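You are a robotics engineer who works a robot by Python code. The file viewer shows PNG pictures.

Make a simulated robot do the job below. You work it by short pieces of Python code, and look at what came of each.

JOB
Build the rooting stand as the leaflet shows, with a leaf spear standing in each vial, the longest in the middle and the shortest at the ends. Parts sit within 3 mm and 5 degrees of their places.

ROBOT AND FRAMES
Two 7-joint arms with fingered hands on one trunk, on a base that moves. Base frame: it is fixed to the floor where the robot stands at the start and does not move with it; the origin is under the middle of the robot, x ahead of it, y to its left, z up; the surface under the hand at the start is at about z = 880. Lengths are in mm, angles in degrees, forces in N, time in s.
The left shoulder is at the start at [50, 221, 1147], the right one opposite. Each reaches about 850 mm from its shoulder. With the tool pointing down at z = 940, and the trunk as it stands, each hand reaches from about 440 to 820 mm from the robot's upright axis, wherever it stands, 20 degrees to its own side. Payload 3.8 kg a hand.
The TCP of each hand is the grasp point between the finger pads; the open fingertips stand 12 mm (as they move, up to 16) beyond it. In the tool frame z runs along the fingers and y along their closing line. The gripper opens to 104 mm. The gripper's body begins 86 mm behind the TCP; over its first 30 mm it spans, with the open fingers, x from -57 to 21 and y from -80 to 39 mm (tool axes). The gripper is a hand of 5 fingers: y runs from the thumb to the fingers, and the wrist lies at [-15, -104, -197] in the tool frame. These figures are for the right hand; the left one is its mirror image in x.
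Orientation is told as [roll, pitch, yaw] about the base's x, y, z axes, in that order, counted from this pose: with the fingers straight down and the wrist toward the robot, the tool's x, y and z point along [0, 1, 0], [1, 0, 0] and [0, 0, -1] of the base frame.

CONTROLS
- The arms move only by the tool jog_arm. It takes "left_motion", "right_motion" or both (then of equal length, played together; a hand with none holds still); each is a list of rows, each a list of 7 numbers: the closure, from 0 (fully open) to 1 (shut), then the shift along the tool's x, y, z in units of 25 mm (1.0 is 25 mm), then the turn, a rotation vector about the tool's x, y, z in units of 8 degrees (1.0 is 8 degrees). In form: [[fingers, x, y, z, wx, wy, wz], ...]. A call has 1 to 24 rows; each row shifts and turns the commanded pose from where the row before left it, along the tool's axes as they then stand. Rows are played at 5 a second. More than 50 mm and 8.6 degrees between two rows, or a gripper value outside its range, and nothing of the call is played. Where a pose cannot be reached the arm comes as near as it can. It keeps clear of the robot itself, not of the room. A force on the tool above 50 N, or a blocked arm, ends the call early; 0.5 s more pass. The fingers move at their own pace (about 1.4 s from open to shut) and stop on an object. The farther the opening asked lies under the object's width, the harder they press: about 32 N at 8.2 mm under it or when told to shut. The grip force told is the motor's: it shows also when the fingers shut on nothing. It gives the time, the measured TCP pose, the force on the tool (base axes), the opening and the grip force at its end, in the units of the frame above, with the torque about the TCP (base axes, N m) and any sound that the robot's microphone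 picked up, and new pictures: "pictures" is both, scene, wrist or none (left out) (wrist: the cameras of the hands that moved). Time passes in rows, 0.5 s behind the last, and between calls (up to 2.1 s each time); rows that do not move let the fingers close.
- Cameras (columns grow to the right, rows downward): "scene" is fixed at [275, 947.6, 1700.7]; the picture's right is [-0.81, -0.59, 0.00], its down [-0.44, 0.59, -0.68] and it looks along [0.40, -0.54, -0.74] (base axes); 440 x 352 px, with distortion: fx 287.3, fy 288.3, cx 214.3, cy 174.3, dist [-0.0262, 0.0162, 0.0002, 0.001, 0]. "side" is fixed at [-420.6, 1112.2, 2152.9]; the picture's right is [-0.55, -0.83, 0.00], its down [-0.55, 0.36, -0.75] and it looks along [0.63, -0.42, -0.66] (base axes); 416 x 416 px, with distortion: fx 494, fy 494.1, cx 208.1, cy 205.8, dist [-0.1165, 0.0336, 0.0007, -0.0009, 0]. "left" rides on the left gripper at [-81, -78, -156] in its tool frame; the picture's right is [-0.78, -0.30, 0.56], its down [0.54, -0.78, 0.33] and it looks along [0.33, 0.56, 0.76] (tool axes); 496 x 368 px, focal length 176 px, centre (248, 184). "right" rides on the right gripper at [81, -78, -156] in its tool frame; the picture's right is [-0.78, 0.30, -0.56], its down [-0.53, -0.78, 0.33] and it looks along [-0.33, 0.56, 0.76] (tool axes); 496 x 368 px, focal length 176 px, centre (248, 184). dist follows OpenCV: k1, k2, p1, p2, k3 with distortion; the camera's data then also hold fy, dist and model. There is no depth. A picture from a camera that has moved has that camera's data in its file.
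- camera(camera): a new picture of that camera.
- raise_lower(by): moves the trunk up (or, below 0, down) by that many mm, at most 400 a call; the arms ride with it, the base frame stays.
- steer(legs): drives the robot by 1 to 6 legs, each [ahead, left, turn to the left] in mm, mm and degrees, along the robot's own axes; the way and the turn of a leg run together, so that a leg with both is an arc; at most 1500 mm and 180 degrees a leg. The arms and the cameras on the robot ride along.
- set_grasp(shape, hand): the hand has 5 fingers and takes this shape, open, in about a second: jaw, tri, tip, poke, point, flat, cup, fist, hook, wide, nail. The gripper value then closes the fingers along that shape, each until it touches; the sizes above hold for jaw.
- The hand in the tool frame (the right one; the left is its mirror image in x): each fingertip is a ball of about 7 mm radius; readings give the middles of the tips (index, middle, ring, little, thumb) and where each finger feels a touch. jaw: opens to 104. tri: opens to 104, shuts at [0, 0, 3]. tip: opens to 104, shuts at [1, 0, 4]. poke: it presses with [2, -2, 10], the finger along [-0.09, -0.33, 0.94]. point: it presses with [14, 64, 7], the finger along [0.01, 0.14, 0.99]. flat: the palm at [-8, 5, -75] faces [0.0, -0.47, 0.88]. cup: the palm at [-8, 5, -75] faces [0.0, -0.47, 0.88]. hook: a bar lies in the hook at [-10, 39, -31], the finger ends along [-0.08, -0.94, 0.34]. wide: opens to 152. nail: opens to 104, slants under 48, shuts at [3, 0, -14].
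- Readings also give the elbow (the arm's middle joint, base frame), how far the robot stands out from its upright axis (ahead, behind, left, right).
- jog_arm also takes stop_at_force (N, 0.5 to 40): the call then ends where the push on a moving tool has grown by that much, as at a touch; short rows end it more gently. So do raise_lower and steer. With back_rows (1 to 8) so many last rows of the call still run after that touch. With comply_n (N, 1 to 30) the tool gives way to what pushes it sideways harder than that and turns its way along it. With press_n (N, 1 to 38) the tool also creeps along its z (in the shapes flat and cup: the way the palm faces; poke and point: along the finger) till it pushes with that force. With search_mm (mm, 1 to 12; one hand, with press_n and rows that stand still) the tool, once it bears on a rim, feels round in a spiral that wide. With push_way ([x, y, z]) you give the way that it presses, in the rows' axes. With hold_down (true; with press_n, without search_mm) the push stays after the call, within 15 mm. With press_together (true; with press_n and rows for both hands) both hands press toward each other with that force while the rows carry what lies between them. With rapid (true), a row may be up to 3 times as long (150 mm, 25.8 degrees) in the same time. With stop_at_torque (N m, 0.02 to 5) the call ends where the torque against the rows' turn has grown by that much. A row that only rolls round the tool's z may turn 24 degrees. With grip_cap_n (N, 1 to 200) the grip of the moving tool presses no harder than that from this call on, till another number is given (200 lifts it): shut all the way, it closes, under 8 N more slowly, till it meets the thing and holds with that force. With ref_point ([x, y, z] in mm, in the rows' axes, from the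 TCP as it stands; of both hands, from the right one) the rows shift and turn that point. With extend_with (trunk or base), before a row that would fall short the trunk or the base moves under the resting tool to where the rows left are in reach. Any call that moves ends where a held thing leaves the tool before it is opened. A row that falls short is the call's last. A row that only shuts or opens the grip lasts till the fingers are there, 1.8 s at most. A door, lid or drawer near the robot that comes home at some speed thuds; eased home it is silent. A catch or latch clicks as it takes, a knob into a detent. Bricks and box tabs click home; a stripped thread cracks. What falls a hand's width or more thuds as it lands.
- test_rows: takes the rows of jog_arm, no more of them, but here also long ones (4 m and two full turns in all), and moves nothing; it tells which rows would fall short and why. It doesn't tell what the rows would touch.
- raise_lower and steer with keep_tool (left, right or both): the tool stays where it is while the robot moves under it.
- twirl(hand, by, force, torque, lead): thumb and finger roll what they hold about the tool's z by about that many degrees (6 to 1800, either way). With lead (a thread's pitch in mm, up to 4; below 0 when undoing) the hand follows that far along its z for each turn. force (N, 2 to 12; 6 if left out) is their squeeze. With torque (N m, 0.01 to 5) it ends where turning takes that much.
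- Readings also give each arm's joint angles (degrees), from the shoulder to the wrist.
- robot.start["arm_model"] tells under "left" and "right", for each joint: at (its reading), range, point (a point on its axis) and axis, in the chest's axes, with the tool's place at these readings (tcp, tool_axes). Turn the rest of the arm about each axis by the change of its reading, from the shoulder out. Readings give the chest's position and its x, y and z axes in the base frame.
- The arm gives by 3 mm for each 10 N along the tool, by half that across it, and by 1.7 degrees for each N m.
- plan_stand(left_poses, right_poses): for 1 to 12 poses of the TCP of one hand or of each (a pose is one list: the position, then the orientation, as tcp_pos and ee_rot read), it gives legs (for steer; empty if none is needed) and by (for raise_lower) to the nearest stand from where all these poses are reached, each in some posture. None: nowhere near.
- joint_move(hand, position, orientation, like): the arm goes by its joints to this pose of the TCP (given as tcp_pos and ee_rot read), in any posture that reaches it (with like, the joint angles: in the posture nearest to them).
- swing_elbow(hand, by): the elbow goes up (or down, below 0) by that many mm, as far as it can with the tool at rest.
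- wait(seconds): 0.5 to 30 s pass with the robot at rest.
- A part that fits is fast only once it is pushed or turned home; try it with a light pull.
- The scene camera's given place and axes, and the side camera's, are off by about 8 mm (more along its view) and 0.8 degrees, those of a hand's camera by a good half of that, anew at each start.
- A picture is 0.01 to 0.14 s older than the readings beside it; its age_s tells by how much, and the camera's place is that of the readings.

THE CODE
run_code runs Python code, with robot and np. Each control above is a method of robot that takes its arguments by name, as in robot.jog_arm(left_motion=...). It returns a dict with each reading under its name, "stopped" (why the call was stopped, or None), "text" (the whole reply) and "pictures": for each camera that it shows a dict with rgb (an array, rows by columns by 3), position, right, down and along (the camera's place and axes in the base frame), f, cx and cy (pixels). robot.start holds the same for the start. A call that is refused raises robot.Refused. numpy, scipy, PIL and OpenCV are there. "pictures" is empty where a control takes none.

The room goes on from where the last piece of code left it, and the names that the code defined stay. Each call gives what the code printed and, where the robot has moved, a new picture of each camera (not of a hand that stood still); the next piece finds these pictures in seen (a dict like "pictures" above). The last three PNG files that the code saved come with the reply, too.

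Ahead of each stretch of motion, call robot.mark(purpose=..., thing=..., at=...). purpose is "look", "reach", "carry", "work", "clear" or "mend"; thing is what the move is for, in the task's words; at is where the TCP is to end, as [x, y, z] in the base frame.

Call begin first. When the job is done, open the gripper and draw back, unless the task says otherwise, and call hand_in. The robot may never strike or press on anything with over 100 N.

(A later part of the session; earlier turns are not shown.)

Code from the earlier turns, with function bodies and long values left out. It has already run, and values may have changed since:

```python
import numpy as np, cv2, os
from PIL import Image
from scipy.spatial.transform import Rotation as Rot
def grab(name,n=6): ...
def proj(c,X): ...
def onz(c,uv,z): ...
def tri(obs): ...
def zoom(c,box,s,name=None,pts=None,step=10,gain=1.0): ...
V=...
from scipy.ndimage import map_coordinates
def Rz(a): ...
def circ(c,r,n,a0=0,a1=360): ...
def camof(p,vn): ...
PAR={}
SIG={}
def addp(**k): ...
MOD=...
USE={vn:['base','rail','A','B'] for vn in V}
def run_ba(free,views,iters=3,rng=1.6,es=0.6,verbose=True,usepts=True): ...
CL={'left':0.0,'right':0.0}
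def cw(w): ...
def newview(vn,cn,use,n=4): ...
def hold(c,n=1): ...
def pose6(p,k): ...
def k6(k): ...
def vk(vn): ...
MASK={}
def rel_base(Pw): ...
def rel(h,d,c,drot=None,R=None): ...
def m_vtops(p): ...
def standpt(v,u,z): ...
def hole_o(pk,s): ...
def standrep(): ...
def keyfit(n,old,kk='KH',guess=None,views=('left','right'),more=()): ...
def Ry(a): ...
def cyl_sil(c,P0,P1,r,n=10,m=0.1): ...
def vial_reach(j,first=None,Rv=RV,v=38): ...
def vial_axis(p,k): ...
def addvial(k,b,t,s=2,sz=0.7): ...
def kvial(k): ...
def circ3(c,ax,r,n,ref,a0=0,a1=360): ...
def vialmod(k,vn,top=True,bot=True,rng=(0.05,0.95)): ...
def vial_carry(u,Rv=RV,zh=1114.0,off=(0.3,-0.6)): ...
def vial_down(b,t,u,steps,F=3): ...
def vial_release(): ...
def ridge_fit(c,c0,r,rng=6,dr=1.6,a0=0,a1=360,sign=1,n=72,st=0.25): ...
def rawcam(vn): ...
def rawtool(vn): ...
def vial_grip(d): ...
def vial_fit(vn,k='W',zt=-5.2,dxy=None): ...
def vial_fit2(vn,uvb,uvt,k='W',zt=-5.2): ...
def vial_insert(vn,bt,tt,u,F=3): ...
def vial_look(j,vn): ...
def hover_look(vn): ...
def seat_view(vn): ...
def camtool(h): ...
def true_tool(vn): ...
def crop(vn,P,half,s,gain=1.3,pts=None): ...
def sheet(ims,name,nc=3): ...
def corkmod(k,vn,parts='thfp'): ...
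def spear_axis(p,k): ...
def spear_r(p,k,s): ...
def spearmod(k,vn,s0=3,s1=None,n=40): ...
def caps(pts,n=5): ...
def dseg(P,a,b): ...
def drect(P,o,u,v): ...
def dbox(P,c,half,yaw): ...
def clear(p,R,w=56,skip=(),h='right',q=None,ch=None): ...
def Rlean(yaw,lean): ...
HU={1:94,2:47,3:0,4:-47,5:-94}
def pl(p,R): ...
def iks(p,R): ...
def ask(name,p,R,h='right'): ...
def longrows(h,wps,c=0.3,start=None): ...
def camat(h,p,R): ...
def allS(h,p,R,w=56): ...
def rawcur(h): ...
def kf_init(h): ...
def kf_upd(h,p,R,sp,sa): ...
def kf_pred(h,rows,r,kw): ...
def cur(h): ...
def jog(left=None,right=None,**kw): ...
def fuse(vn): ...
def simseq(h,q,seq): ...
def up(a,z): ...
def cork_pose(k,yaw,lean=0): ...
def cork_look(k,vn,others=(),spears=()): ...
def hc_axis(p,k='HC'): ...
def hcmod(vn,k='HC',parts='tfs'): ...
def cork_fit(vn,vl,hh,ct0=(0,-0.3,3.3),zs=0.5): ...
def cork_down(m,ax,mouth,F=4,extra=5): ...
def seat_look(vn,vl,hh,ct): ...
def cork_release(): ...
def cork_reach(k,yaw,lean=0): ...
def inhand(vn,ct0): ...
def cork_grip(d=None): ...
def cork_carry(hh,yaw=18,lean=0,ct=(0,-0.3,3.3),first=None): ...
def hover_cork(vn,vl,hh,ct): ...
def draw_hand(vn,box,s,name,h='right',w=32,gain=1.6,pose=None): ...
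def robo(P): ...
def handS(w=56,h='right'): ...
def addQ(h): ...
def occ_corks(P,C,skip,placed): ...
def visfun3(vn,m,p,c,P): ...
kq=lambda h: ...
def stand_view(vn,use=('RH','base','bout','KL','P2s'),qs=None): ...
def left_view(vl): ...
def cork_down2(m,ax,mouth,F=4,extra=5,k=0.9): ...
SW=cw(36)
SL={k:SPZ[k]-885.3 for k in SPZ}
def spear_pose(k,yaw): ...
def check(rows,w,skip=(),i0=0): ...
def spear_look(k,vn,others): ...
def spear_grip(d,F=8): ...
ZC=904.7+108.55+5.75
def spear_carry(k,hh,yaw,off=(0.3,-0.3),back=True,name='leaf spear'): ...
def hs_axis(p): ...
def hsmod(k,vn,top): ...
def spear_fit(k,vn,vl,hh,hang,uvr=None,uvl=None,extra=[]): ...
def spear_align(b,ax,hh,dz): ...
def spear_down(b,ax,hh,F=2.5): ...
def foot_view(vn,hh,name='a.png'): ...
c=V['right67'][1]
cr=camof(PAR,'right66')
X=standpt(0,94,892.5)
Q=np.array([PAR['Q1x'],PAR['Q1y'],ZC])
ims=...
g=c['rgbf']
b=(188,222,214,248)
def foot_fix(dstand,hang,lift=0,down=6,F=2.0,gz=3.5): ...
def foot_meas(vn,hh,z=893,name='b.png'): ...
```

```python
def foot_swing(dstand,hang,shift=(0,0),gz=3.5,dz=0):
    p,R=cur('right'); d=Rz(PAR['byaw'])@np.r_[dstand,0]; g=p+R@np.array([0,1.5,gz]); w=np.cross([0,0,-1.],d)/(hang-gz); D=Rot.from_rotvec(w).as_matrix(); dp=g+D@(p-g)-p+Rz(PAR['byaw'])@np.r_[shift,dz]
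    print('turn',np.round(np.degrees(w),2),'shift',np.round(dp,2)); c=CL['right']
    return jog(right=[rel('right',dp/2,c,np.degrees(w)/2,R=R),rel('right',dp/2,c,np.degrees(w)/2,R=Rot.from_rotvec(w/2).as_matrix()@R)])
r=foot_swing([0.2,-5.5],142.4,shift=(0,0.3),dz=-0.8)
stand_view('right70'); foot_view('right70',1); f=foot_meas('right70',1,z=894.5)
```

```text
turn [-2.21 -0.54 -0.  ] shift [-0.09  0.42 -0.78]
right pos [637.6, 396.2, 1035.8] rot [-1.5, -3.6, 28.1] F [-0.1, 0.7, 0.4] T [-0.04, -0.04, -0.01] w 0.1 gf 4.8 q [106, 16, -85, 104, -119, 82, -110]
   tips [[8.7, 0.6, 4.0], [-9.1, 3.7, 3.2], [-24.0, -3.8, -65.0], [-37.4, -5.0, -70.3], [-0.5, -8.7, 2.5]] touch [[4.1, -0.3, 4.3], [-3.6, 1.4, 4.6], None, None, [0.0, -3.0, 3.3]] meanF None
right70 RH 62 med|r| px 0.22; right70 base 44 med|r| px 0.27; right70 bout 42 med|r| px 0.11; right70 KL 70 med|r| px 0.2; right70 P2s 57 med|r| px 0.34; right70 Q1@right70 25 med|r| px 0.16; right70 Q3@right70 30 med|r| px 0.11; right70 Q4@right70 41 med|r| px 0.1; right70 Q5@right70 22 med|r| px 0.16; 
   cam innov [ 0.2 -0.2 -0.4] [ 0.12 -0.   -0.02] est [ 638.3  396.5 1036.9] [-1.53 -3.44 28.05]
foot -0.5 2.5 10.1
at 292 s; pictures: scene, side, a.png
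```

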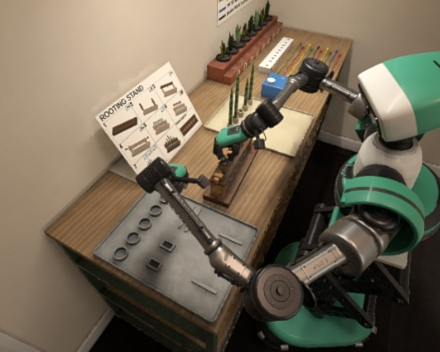

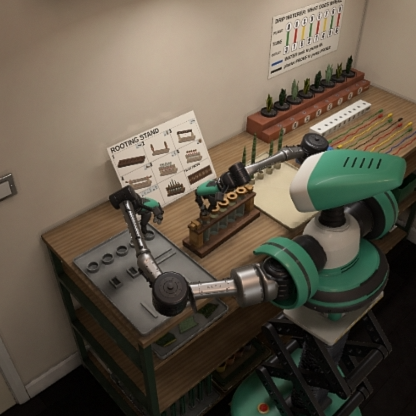

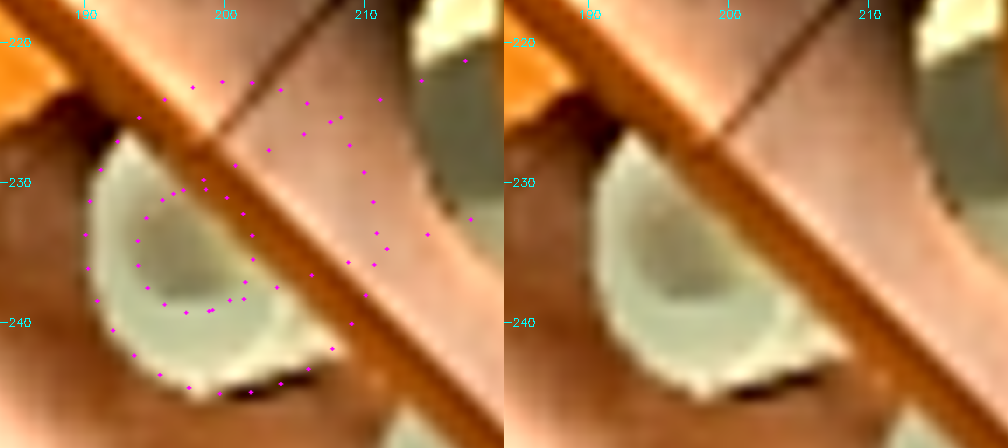

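```python
r=foot_swing([0.2,-2.8],142.4,shift=(0,0.15),dz=-0.5)
stand_view('right71'); foot_view('right71',1); f=foot_meas('right71',1,z=894)
```

```text
turn [-1.12 -0.31 -0.  ] shift [-0.05  0.21 -0.5 ]
right pos [637.9, 396.3, 1035.7] rot [-2.6, -3.2, 28.1] F [0.1, 0.7, 0.7] T [0.02, 0.01, 0.02] w 0.1 gf 5.8 q [107, 16, -85, 104, -118, 82, -111]
   tips [[8.7, 0.6, 4.0], [-9.1, 3.7, 3.2], [-24.0, -3.8, -65.0], [-37.4, -5.0, -70.3], [-0.5, -8.7, 2.5]] touch [[4.7, 0.3, 3.5], [-3.6, 1.2, 4.0], None, None, [-0.3, -2.6, 3.6]] meanF None
right71 RH 63 med|r| px 0.28; right71 base 44 med|r| px 0.25; right71 bout 42 med|r| px 0.07; right71 KL 68 med|r| px 0.23; right71 P2s 59 med|r| px 0.36; right71 Q1@right71 29 med|r| px 0.12; right71 Q3@right71 30 med|r| px 0.12; right71 Q4@right71 40 med|r| px 0.1; right71 Q5@right71 24 med|r| px 0.2; 
   cam innov [ 0.5 -0.3 -0.6] [0.18 0.09 0.  ] est [ 638.4  396.7 1036.3] [-2.63 -3.19 28.11]
foot 0.0 0.0 10.1
at 292 s; pictures: scene, side, a.png
```

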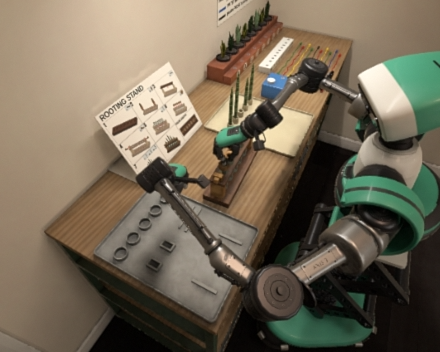

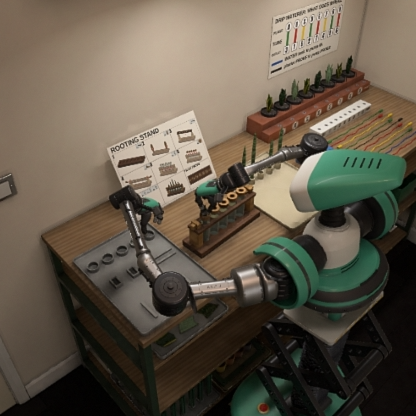

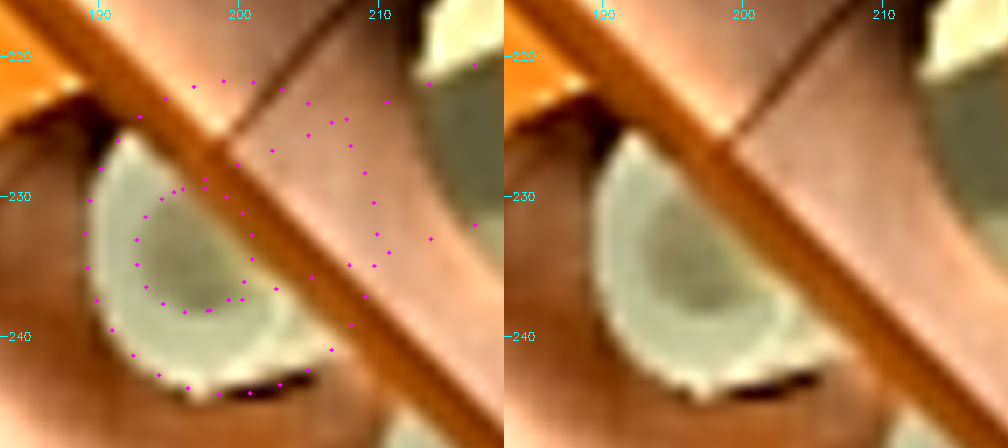

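```python
p,R=cur('right'); robot.mark(purpose='clear',thing='short leaf spear',at=[float(p[0]),float(p[1]),float(p[2]+45)])
yh=np.r_[R[:2,1],0]; yh/=np.linalg.norm(yh)
r=jog(right=[rel('right',-yh*4.5+[0,0,-0.8],cw(9))]+hold(cw(9),2))
stand_view('right72'); foot_view('right72',1); f=foot_meas('right72',1,z=893)
zoom(V['right72'][1],(205,185,285,250),12,'b.png',gain=2.2)
```

```text
right pos [634.6, 395.8, 1035.6] rot [-2.6, -3.2, 28.1] F [-0.1, -0.5, -1.0] T [0.01, 0.02, -0.03] w 14.3 gf 0.1 q [107, 16, -85, 105, -118, 83, -110]
   tips [[8.8, 16.1, 2.7], [-9.5, 12.9, 4.0], [-24.5, -7.1, -54.8], [-35.8, -7.7, -63.3], [-0.4, -13.5, 3.5]] touch None meanF [0.1, 0.18, 0.22]
   kf innov [0.2 1.2 0.1] [ 0.03  0.01 -0.01] est [ 634.4  394.7 1035.5] [-2.63 -3.19 28.11]
right72 RH 61 med|r| px 0.21; right72 base 47 med|r| px 0.25; right72 bout 43 med|r| px 0.06; right72 KL 72 med|r| px 0.24; right72 P2s 59 med|r| px 0.41; right72 Q1@right72 36 med|r| px 0.26; right72 Q3@right72 27 med|r| px 0.1; right72 Q4@right72 41 med|r| px 0.1; right72 Q5@right72 23 med|r| px 0.24; 
   cam innov [ 0.3 -0.2  0.1] [ 0.08  0.02 -0.  ] est [ 634.5  394.6 1035.5] [-2.62 -3.2  28.11]
foot 3.25 -0.5 12.0
at 293 s; pictures: scene, right, side, a.png, b.png
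```

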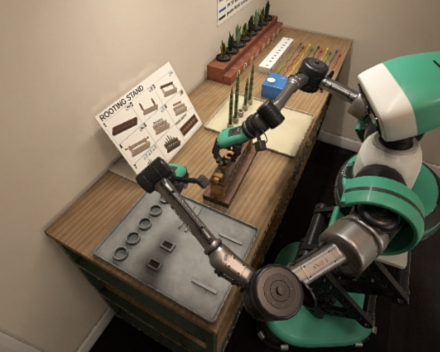

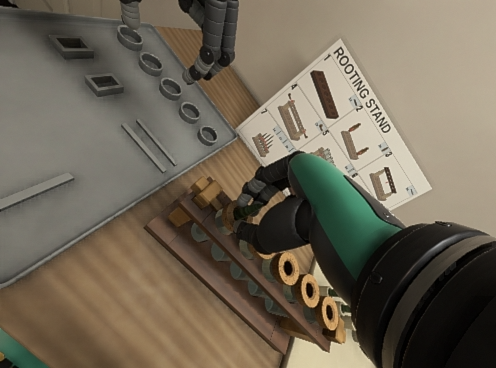

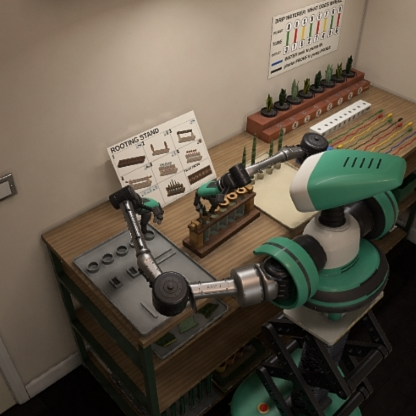

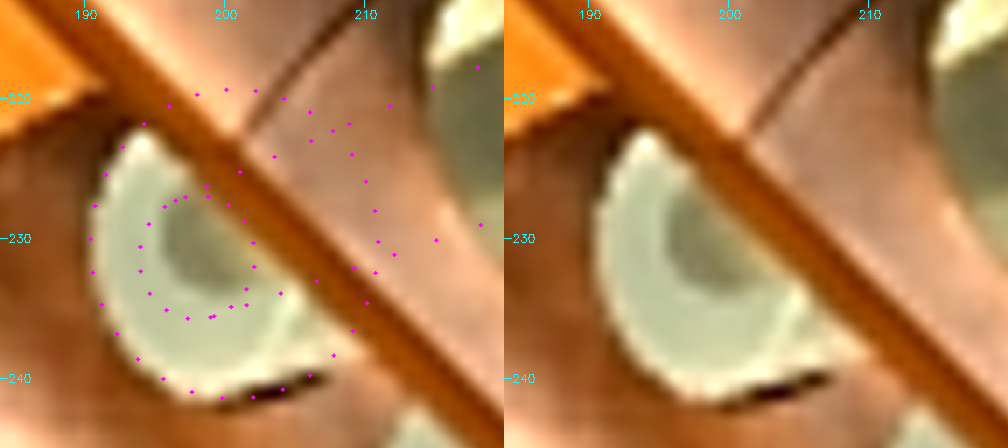

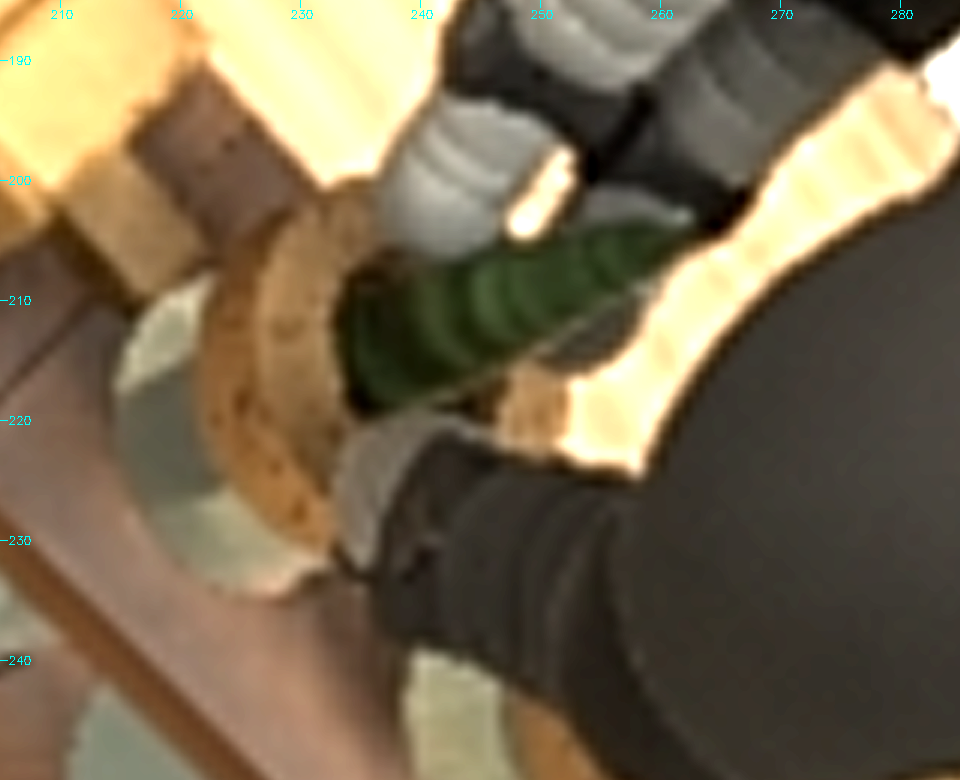

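```python
left_view('left72')
def placed_fit(k,hh,vn,vl,f,zf=893.0,zmin=1024):
    b0=standpt(f[0],HU[hh]+f[1],zf); Q=np.array([PAR[f'Q{hh}x'],PAR[f'Q{hh}y'],1010]); a=(Q-b0)/(Q-b0)[2]
    addp(HSbx=(b0[0],0.6),HSby=(b0[1],0.6),HSbz=(zf,0.3),HSa=(np.degrees(np.arctan(a[0])),0.8),HSb=(np.degrees(np.arctan(a[1])),0.8))
    vs=[v for v in (vn,vl) if v]; sv={v:(list(USE[v]),MASK[v]) for v in vs}
    for v in vs:
        cp=camof(PAR,v)['position']; S=np.linspace(zmin-zf,SL[k]-4,24)
        def fm(p,cp=cp,S=S):
            b,ax=hs_axis(p); e=np.cross(ax,cp-b); e/=np.linalg.norm(e); rr=spear_r(p,k,SL[k]-S)[:,None]; Qq=b+ax*S[:,None]
            return np.vstack([Qq+e*rr,Qq-e*rr]),np.tile(ax,(2*len(S),1))
        MOD['PS@'+v]=fm; USE[v]=['PS@'+v]; 
        if V[v][0]=='right': MASK[v]=[[(268,212),(283,193),(400,200),(496,368),(262,268),(230,250),(230,221),(256,223)]]
    sd=run_ba(['HSbx','HSby','HSa','HSb'],vs,iters=4,rng=1.5,usepts=False); b,ax=hs_axis(PAR)
    print('foot',np.round(rel_base(b)-[0,HU[hh],0],2),'at cork',np.round(rel_base(b+ax*117)-[0,HU[hh],0],2),'tip',np.round(rel_base(b+ax*SL[k])-[0,HU[hh],0],2),'tilt',round(PAR['HSa'],2),round(PAR['HSb'],2))
    sheet([crop(v,b+ax*145,30,8,gain=2,pts=np.vstack([MOD['PS@'+v](PAR)[0],b+ax*SL[k]])) for v in vs],'a.png',2)
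    for v in vs: USE[v],MASK[v]=sv[v]
    return b,ax
sd=run_ba(kq(1)[:3],['right72','left72'],iters=3,rng=1.5,usepts=False,verbose=False); print('cork 1',np.round(rel_base(hc_axis(PAR,'Q1')[0])-[0,94,0],2))
b,ax=placed_fit(3,1,'right72',None,f)
pt,Rt=true_tool('right72'); g=b+ax*(1026.7-b[2]); print('in tool',np.round(Rt.T@(g-pt),2))
zoom(V['left72'][1],(240,40,320,130),11,'b.png',gain=2,pts=proj(camof(PAR,'left72'),np.array([b+ax*s for s in (130,140,150,160,SL[3])])))
```

```text
cork 1 [ -0.54   0.56 107.96]
right72 PS@right72 44 med|r| px 0.32; 
foot [  3.33  -0.35 -11.69] at cork [  0.24   1.97 105.24] tip [ -1.12   3.   156.91] tilt -1.71 0.81
in tool [0.18 7.66 9.44]
at 293 s; pictures: a.png, b.png
```

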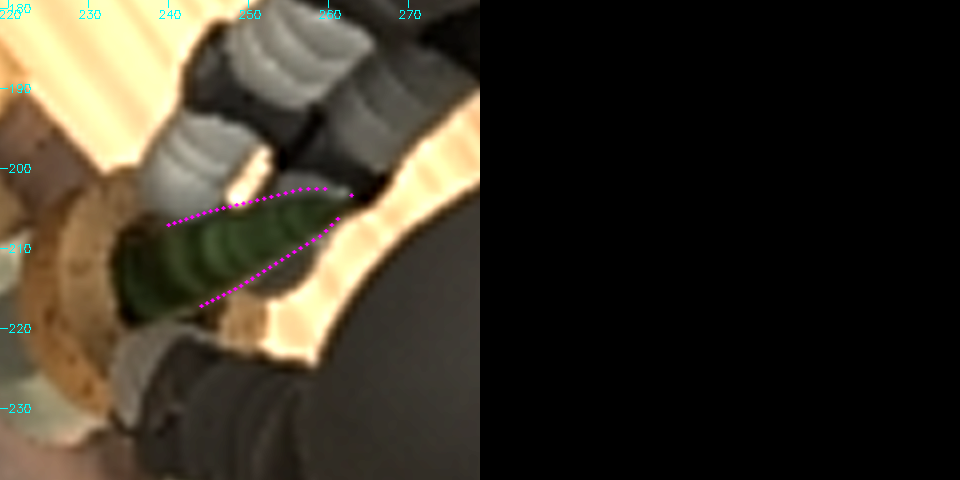

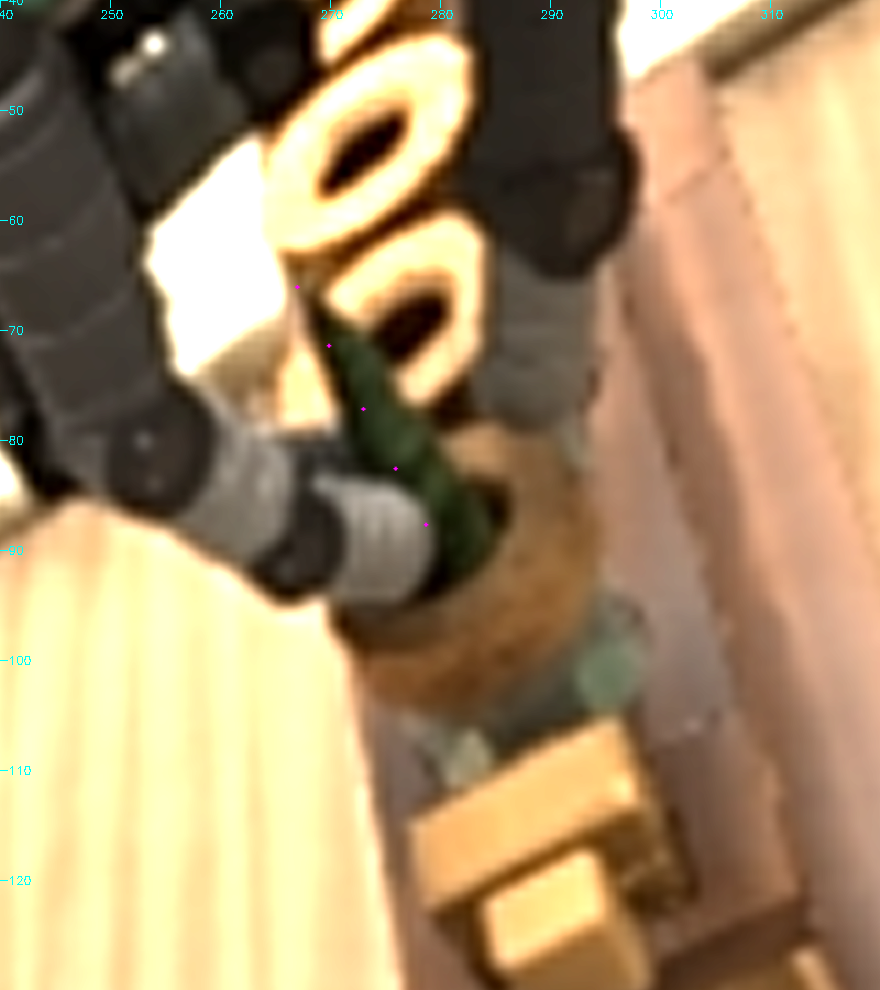

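```python
p,R=cur('right'); robot.mark(purpose='mend',thing='short leaf spear',at=[float(x) for x in p+yh*5+[0,0,-4.5]])
xh=np.r_[R[:2,0],0]; xh/=np.linalg.norm(xh)
r=jog(right=[rel('right',yh*5.4-xh*0.6+[0,0,-4.5],cw(9))]+hold(1,1),grip_cap_n=2.5)
stand_view('right73'); foot_view('right73',1); f=foot_meas('right73',1,z=893)
zoom(V['right73'][1],(205,185,285,250),12,'b.png',gain=2.2)
```

```text
right pos [638.6, 395.6, 1032.4] rot [-2.5, -3.2, 28.1] F [-0.5, -0.7, 4.7] T [-0.04, 0.07, 0.01] w 0.2 gf 2.8 q [106, 16, -85, 104, -119, 82, -111]
   tips [[8.8, 3.9, 4.2], [-8.9, 5.9, 4.6], [-25.0, -7.2, -57.1], [-35.8, -7.7, -63.3], [0.3, -8.6, 3.6]] touch [[4.2, 2.0, 4.2], [-3.4, 4.5, 4.8], None, None, [2.6, -9.9, 10.1]] meanF None
   kf innov [-0.9 -1.   1.4] [ 0.11  0.05 -0.  ] est [ 639.4  396.6 1031.1] [-2.61 -3.2  28.11]
right73 RH 65 med|r| px 0.51; right73 base 46 med|r| px 0.24; right73 bout 43 med|r| px 0.07; right73 KL 70 med|r| px 0.22; right73 P2s 56 med|r| px 0.36; right73 Q1@right73 22 med|r| px 0.41; right73 Q3@right73 30 med|r| px 0.1; right73 Q4@right73 40 med|r| px 0.18; right73 Q5@right73 22 med|r| px 0.22; 
   cam innov [-0.9 -0.6  2.3] [0.2  0.03 0.1 ] est [ 639.3  396.5 1031.5] [-2.59 -3.2  28.12]
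foot 4.75 0.25 12.0
at 295 s; pictures: scene, right, side, a.png, b.png
```

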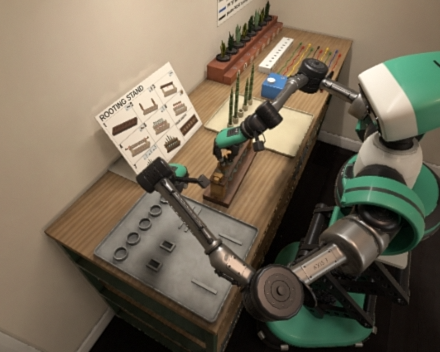

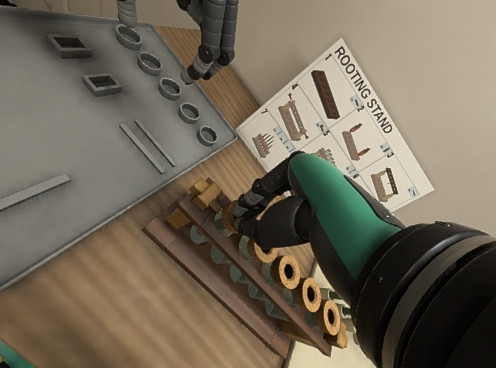

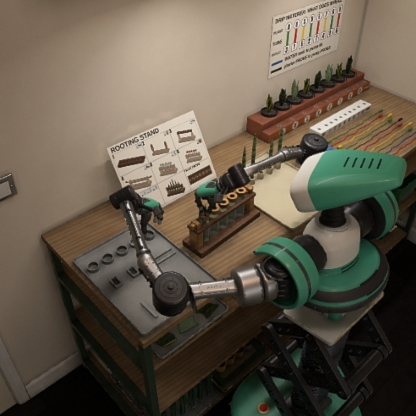

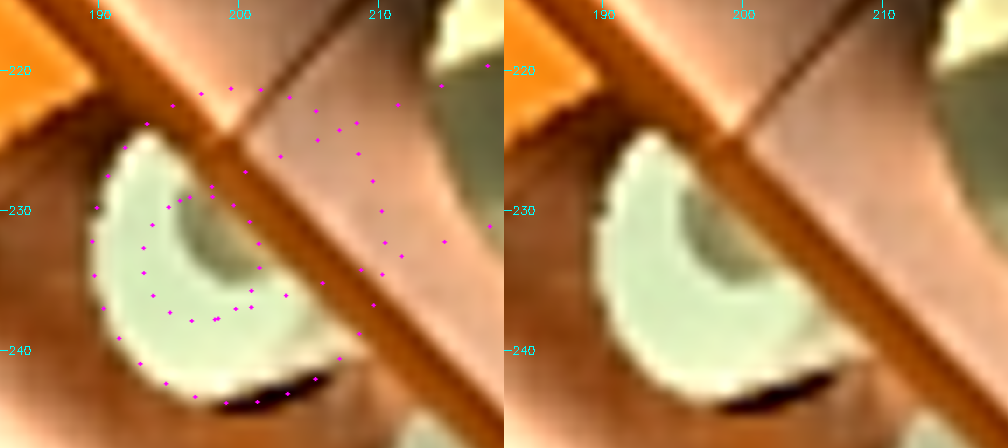

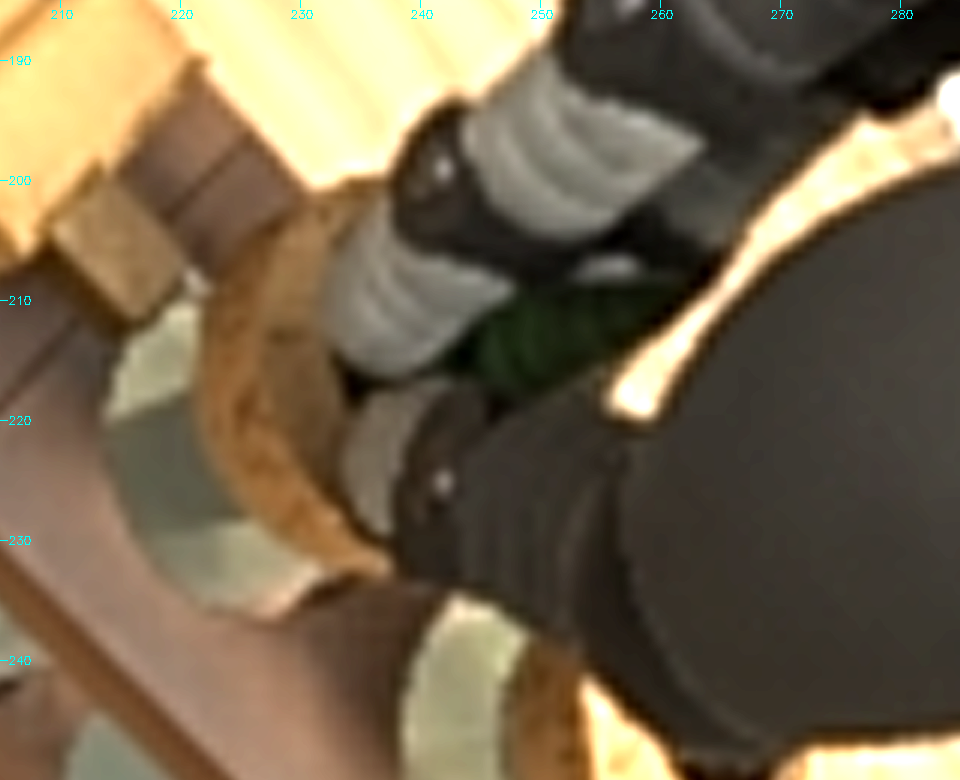

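```python
r=jog(right=[rel('right',[0,0,3.6],1)])
stand_view('right74'); foot_view('right74',1); f=foot_meas('right74',1,z=894.5)
zoom(V['right74'][1],(205,185,285,250),12,'b.png',gain=2.2)
```

```text
right pos [639.7, 396.9, 1035.2] rot [-2.6, -3.2, 28.1] F [-1.0, -0.9, -0.5] T [0.0, 0.01, -0.02] w 0.2 gf 2.6 q [107, 16, -85, 104, -118, 82, -111]
   tips [[8.8, 3.9, 4.2], [-8.9, 5.9, 4.6], [-24.9, -7.2, -59.6], [-35.9, -7.8, -64.3], [0.3, -8.6, 3.6]] touch [[3.8, 0.3, 5.0], [-4.5, 3.9, 5.2], None, None, [0.3, -2.8, 3.3]] meanF None
right74 RH 63 med|r| px 0.42; right74 base 43 med|r| px 0.21; right74 bout 42 med|r| px 0.09; right74 KL 71 med|r| px 0.2; right74 P2s 54 med|r| px 0.38; right74 Q1@right74 27 med|r| px 0.27; right74 Q3@right74 30 med|r| px 0.12; right74 Q4@right74 40 med|r| px 0.12; right74 Q5@right74 24 med|r| px 0.19; 
   cam innov [ 0.6 -0.6 -0.7] [ 0.05  0.04 -0.04] est [ 639.4  396.4 1035. ] [-2.58 -3.2  28.11]
foot 4.25 -0.25 11.0
at 296 s; pictures: scene, side, a.png, b.png
```

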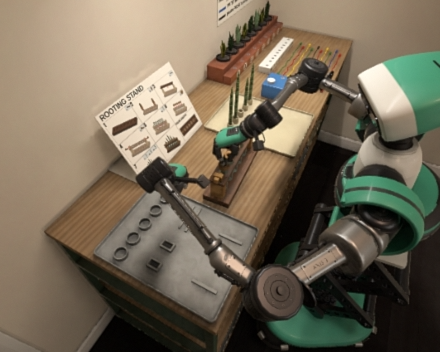

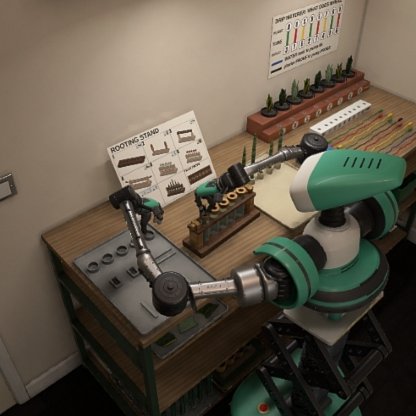

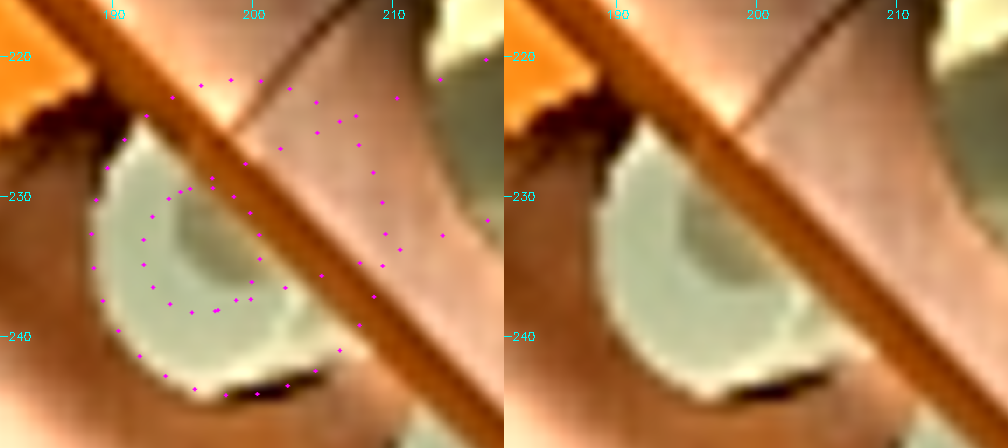

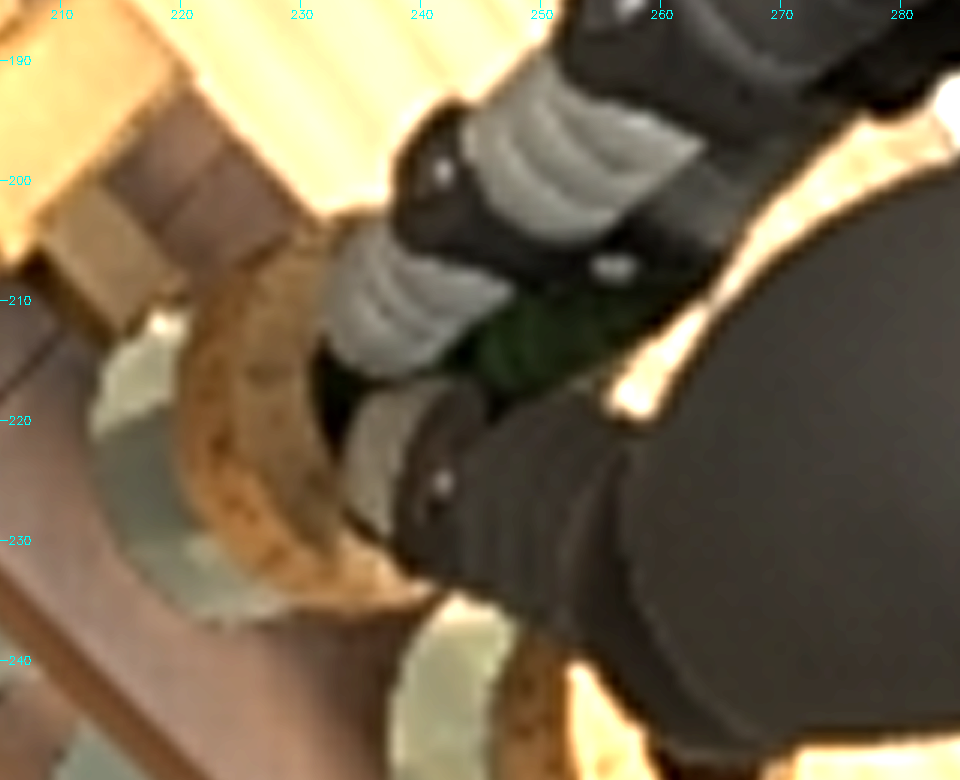

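```python
r=foot_swing([-4.6,0.3],140,dz=-0.5)
stand_view('right75'); foot_view('right75',1); f=foot_meas('right75',1,z=894)
```

```text
turn [-0.26  1.92  0.  ] shift [ 0.11  0.02 -0.45]
right pos [639.0, 393.6, 1035.7] rot [-1.9, -1.3, 28.1] F [0.6, 0.0, -0.8] T [-0.01, -0.04, 0.05] w 0.2 gf 2.5 q [106, 16, -85, 102, -116, 82, -112]
   tips [[8.8, 3.9, 4.2], [-8.9, 5.9, 4.6], [-24.9, -7.2, -59.6], [-35.9, -7.8, -64.3], [0.3, -8.6, 3.6]] touch [[3.6, 0.4, 4.9], [-3.7, 5.0, 4.9], None, None, [-0.6, -2.6, 3.8]] meanF None
right75 RH 60 med|r| px 0.46; right75 base 44 med|r| px 0.25; right75 bout 41 med|r| px 0.09; right75 KL 68 med|r| px 0.19; right75 P2s 59 med|r| px 0.4; right75 Q1@right75 33 med|r| px 0.32; right75 Q3@right75 27 med|r| px 0.17; right75 Q4@right75 42 med|r| px 0.13; right75 Q5@right75 25 med|r| px 0.17; 
   cam innov [-0.2 -1.   0.6] [-0.1  -0.16  0.08] est [ 639.5  396.3 1034.6] [-1.93 -1.4  28.1 ]
foot -0.25 -1.25 10.9
at 297 s; pictures: scene, side, a.png
```

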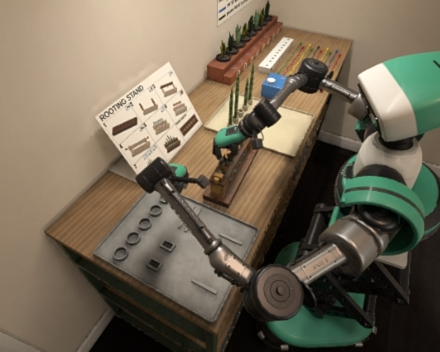

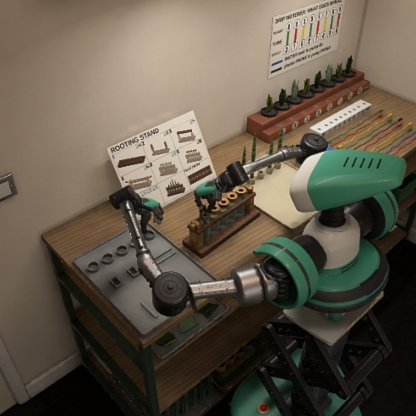

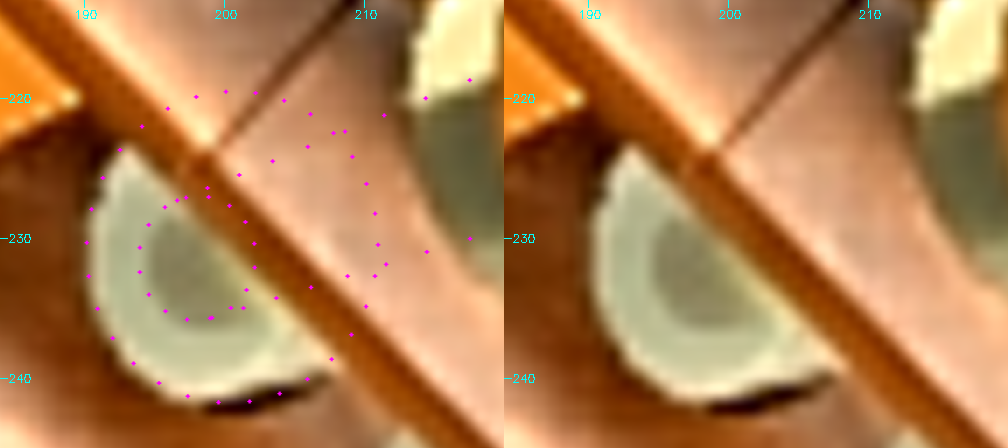

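```python
p,R=cur('right'); robot.mark(purpose='clear',thing='short leaf spear',at=[float(p[0]),float(p[1]),float(p[2]+45)])
r=jog(right=hold(SW,1))
stand_view('right76'); foot_view('right76',1,'b.png'); f=foot_meas('right76',1,z=893)
left_view('left76')
b,ax=placed_fit(3,1,'right76',None,f)
```

```text
right pos [639.0, 393.7, 1035.7] rot [-1.9, -1.4, 28.1] F [0.8, 0.4, -0.3] T [-0.01, -0.05, 0.0] w 36.8 gf 0.1 q [106, 16, -85, 102, -116, 82, -112]
   tips [[8.5, 25.4, 3.6], [-8.6, 25.1, 3.8], [-24.9, -7.2, -55.9], [-37.0, -8.6, -62.1], [0.1, -26.3, 2.8]] touch None meanF [0.0, 0.05, -0.2]
right76 RH 66 med|r| px 0.37; right76 base 42 med|r| px 0.2; right76 bout 42 med|r| px 0.1; right76 KL 67 med|r| px 0.52; right76 P2s 60 med|r| px 0.4; right76 Q1@right76 42 med|r| px 0.35; right76 Q2@right76 3 med|r| px 0.13; right76 Q3@right76 27 med|r| px 0.16; right76 Q4@right76 42 med|r| px 0.13; right76 Q5@right76 24 med|r| px 0.28; 
   cam innov [-0.4 -0.4  0.9] [-0.21 -0.14  0.01] est [ 639.4  396.2 1034.8] [-1.96 -1.4  28.1 ]
foot 3.0 -4.0 10.1
right76 PS@right76 42 med|r| px 0.66; 
foot [  2.72  -4.02 -11.69] at cork [ -3.21   0.95 105.05] tip [ -5.83   3.15 156.64] tilt -3.34 1.81
at 298 s; pictures: scene, right, side, b.png, a.png
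```

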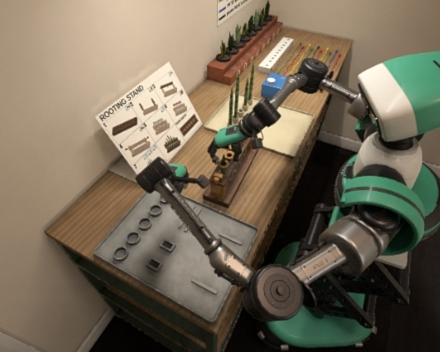

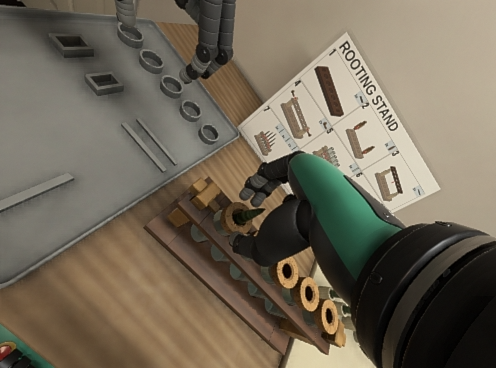

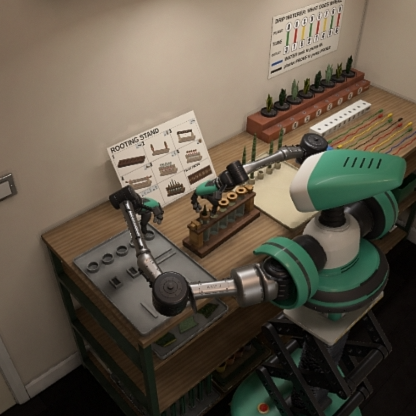

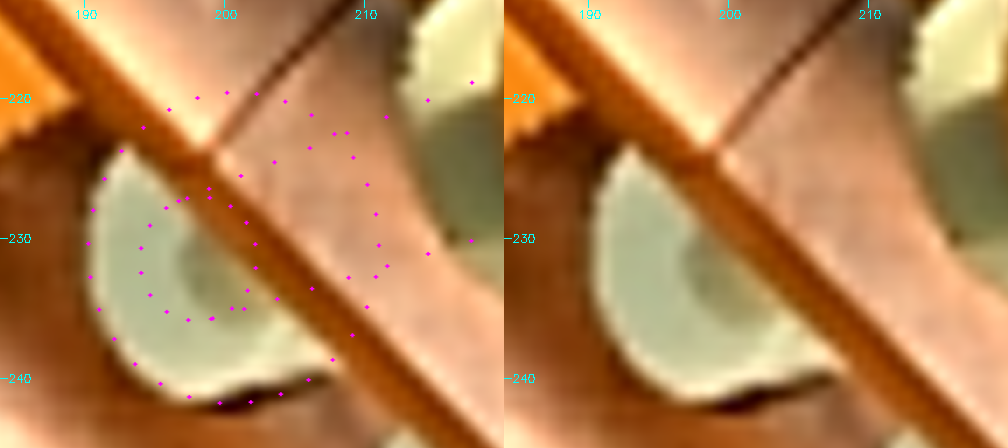

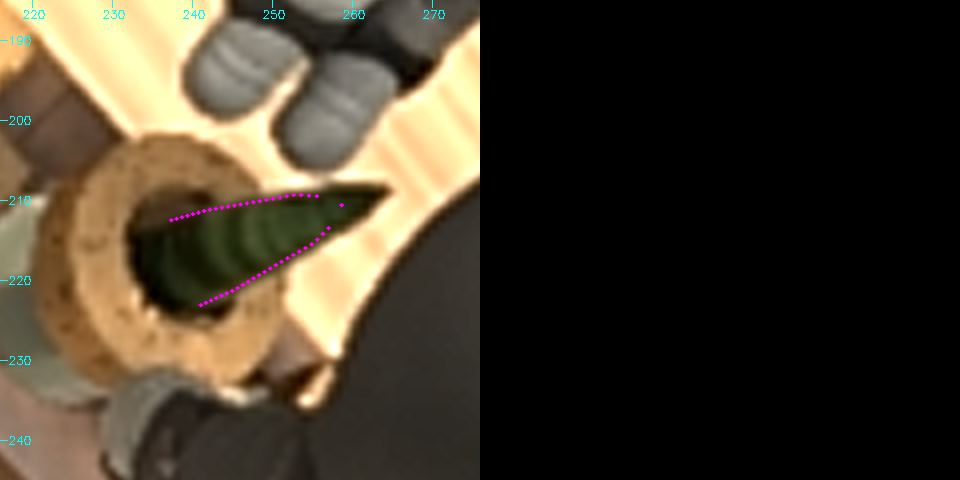

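```python
zoom(V['left76'][1],(240,45,320,125),12,'a.png',gain=2.2)
zoom(V['right76'][1],(215,190,280,245),15,'b.png',gain=2.2)
sd=run_ba(kq(1)[:3],['right76','left76'],iters=3,rng=1.5,usepts=False,verbose=False); print('cork 1',np.round(rel_base(hc_axis(PAR,'Q1')[0])-[0,94,0],2))
newview('side76','side',[],24); X=standpt(0,94,892.5); Q=np.array([PAR['Q1x'],PAR['Q1y'],ZC])
sheet([crop(v,standpt(0,80,940),18,14,gain=2.6,pts=np.array([X+(Q-X)*s for s in np.linspace(0.1,0.7,6)])) for v in('side67','side76')],'c.png',2)
```

```text
cork 1 [ -0.25   0.19 108.16]
at 298 s; pictures: a.png, b.png, c.png
```

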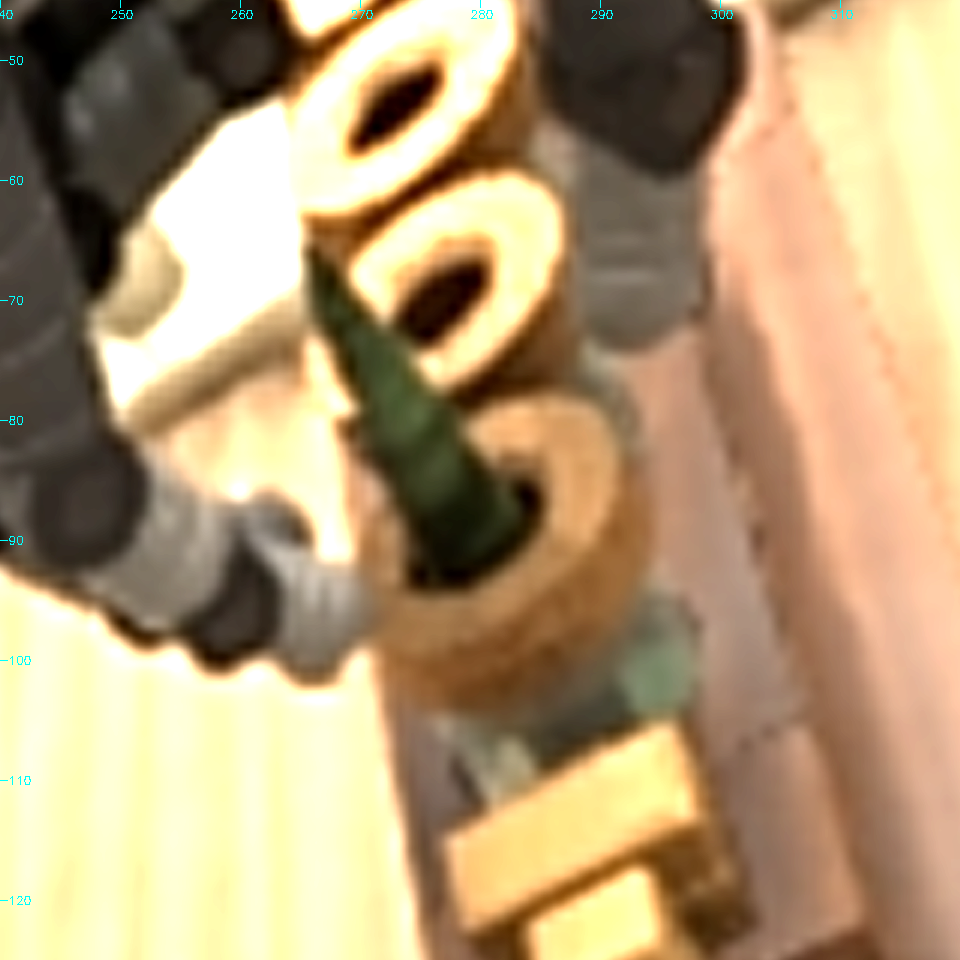

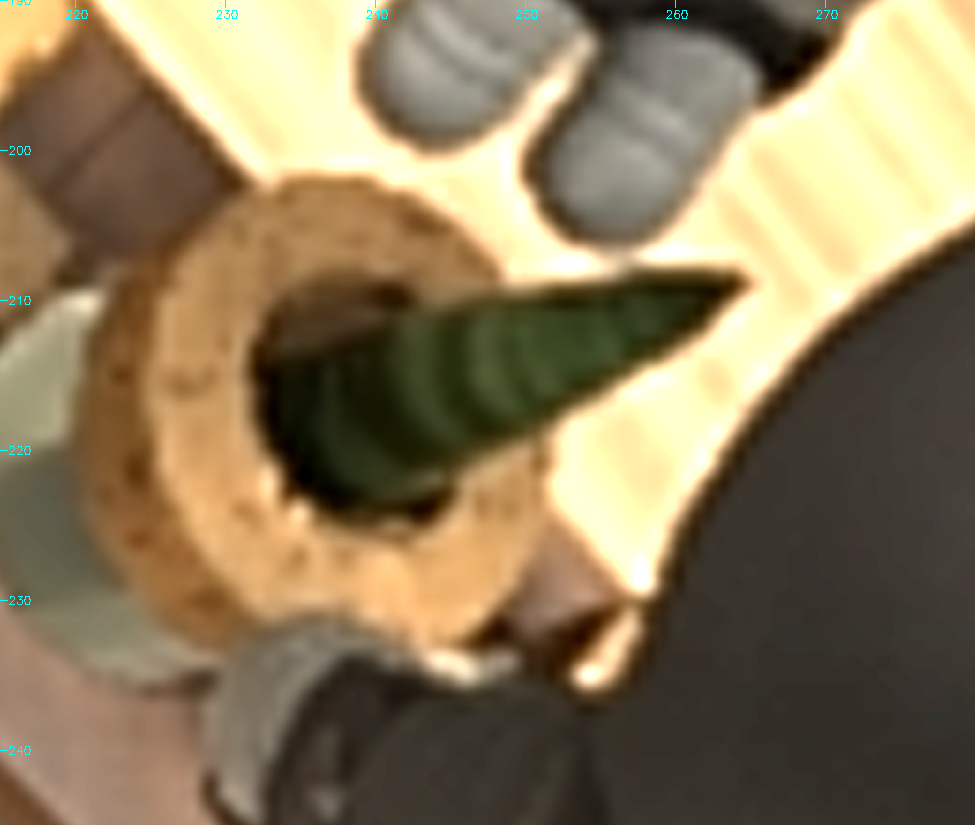

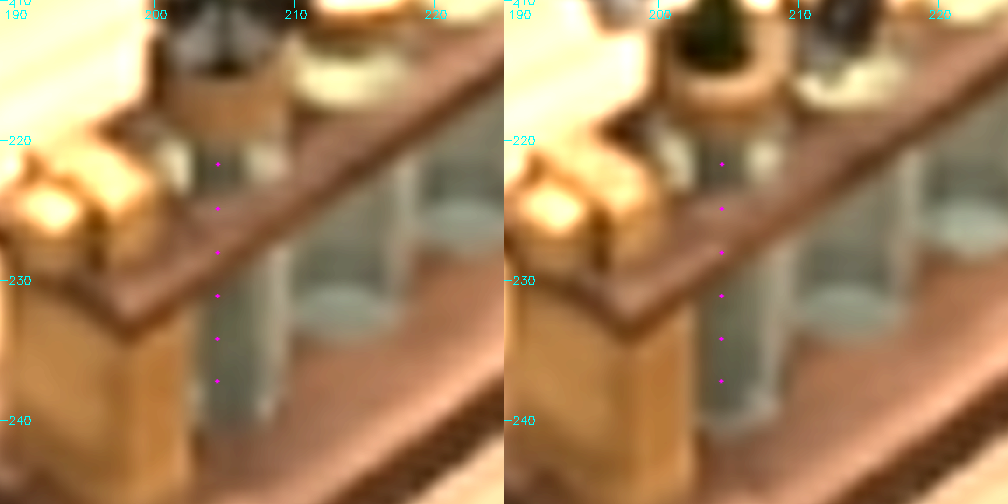

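```python
X,res=tri([(camof(PAR,'right76'),(265,208.7)),(camof(PAR,'left76'),(265.4,65))]); print('tip',np.round(rel_base(X)-[0,94,0],2),X[2],res)
X,res=tri([(camof(PAR,'right72'),(263,203.3)),(camof(PAR,'left72'),(267.8,66.3))]); print('tip before',np.round(rel_base(X)-[0,94,0],2),X[2],res)
print(k6('RH'),[ (k,SIG[k]) for k in k6('RH')])
def frame_check(vs):
    sv=dict(PAR); ss=dict(SIG)
    for k in k6('RH')[:2]: SIG[k]=(PAR[k],2)
    U={v:list(USE[v]) for v in vs}
    for v in vs: USE[v]=[m for m in USE[v] if m in('RH','base','bout')]
    run_ba(k6('RH')[:2]+sum([vk(v) for v in vs],[]),vs,iters=3,rng=1.5,usepts=False); print('rail',np.round(rel_base(pose6(PAR,'RH')[1]),2))
    PAR.update(sv); SIG.update(ss)
    for v in vs: USE[v]=U[v]
frame_check(['right66','left66']); frame_check(['right72','left72']); frame_check(['right76','left76'])
```

```text
tip [  0.92  -1.   157.13] 1061.8205552483691 [array([-0.3,  0.2]), array([-0.3, -0.1])]
tip before [ -1.53   3.22 156.67] 1061.3634050915878 [array([-0.6,  0.2]), array([-0.4, -0.2])]
['RHx', 'RHy', 'RHz', 'RHr', 'RHp', 'RHw'] [('RHx', (np.float64(661.227944235513), 1)), ('RHy', (np.float64(303.5050613625399), 1)), ('RHz', (np.float64(986.3934511986305), 1)), ('RHr', (np.float64(0.0), 0.5)), ('RHp', (np.float64(0.0), 0.5)), ('RHw', (np.float64(11.557337183920241), 0.5))]
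right66 RH 70 med|r| px 0.19; right66 base 44 med|r| px 0.17; right66 bout 42 med|r| px 0.09; left66 RH 54 med|r| px 0.4; left66 base 7 med|r| px 0.9; left66 bout 45 med|r| px 0.26; 
rail [-0.   -0.49 81.7 ]
right72 RH 73 med|r| px 0.15; right72 base 51 med|r| px 0.2; right72 bout 45 med|r| px 0.09; left72 RH 48 med|r| px 0.33; left72 base 6 med|r| px 0.63; left72 bout 41 med|r| px 0.23; 
rail [-0.01 -0.8  81.7 ]
right76 RH 74 med|r| px 0.15; right76 base 44 med|r| px 0.15; right76 bout 43 med|r| px 0.07; left76 RH 51 med|r| px 0.27; left76 base 5 med|r| px 0.7; left76 bout 42 med|r| px 0.24; 
rail [ 0.47 -0.42 81.7 ]
at 298 s; pictures: none, as the robot has not moved
```

```python
c=grab('right',40); V['right76'][1]['rgbf']=c['rgbf']; V['right76'][1]['rgb']=c['rgb']
def foot_img(vn,hh,s=20):
    c=camof(PAR,vn); X=standpt(0,HU[hh],893); u=np.round(proj(c,X)[0]).astype(int); b=(u[0]-10,u[1]-12,u[0]+14,u[1]+12); g=c['rgbf']
    m=g[u[1]-3:u[1]+8,u[0]-6:u[0]+2].reshape(-1,3); lo,hi=m.min()-3,m.max()+5; im=np.clip((g-lo)/(hi-lo)*255,0,255).astype(np.uint8)
    return zoom(im,b,s,None,pts=proj(c,circ(X,7.3,16)[0]))
sheet([foot_img(v,1,15) for v in('right66','right71','right72','right74','right75','right76')],'a.png',3)
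print(foot_meas('right76',1,z=893))
```

```text
foot 3.0 -4.0 10.1
[ 3. -4.]
at 298 s; pictures: a.png
```

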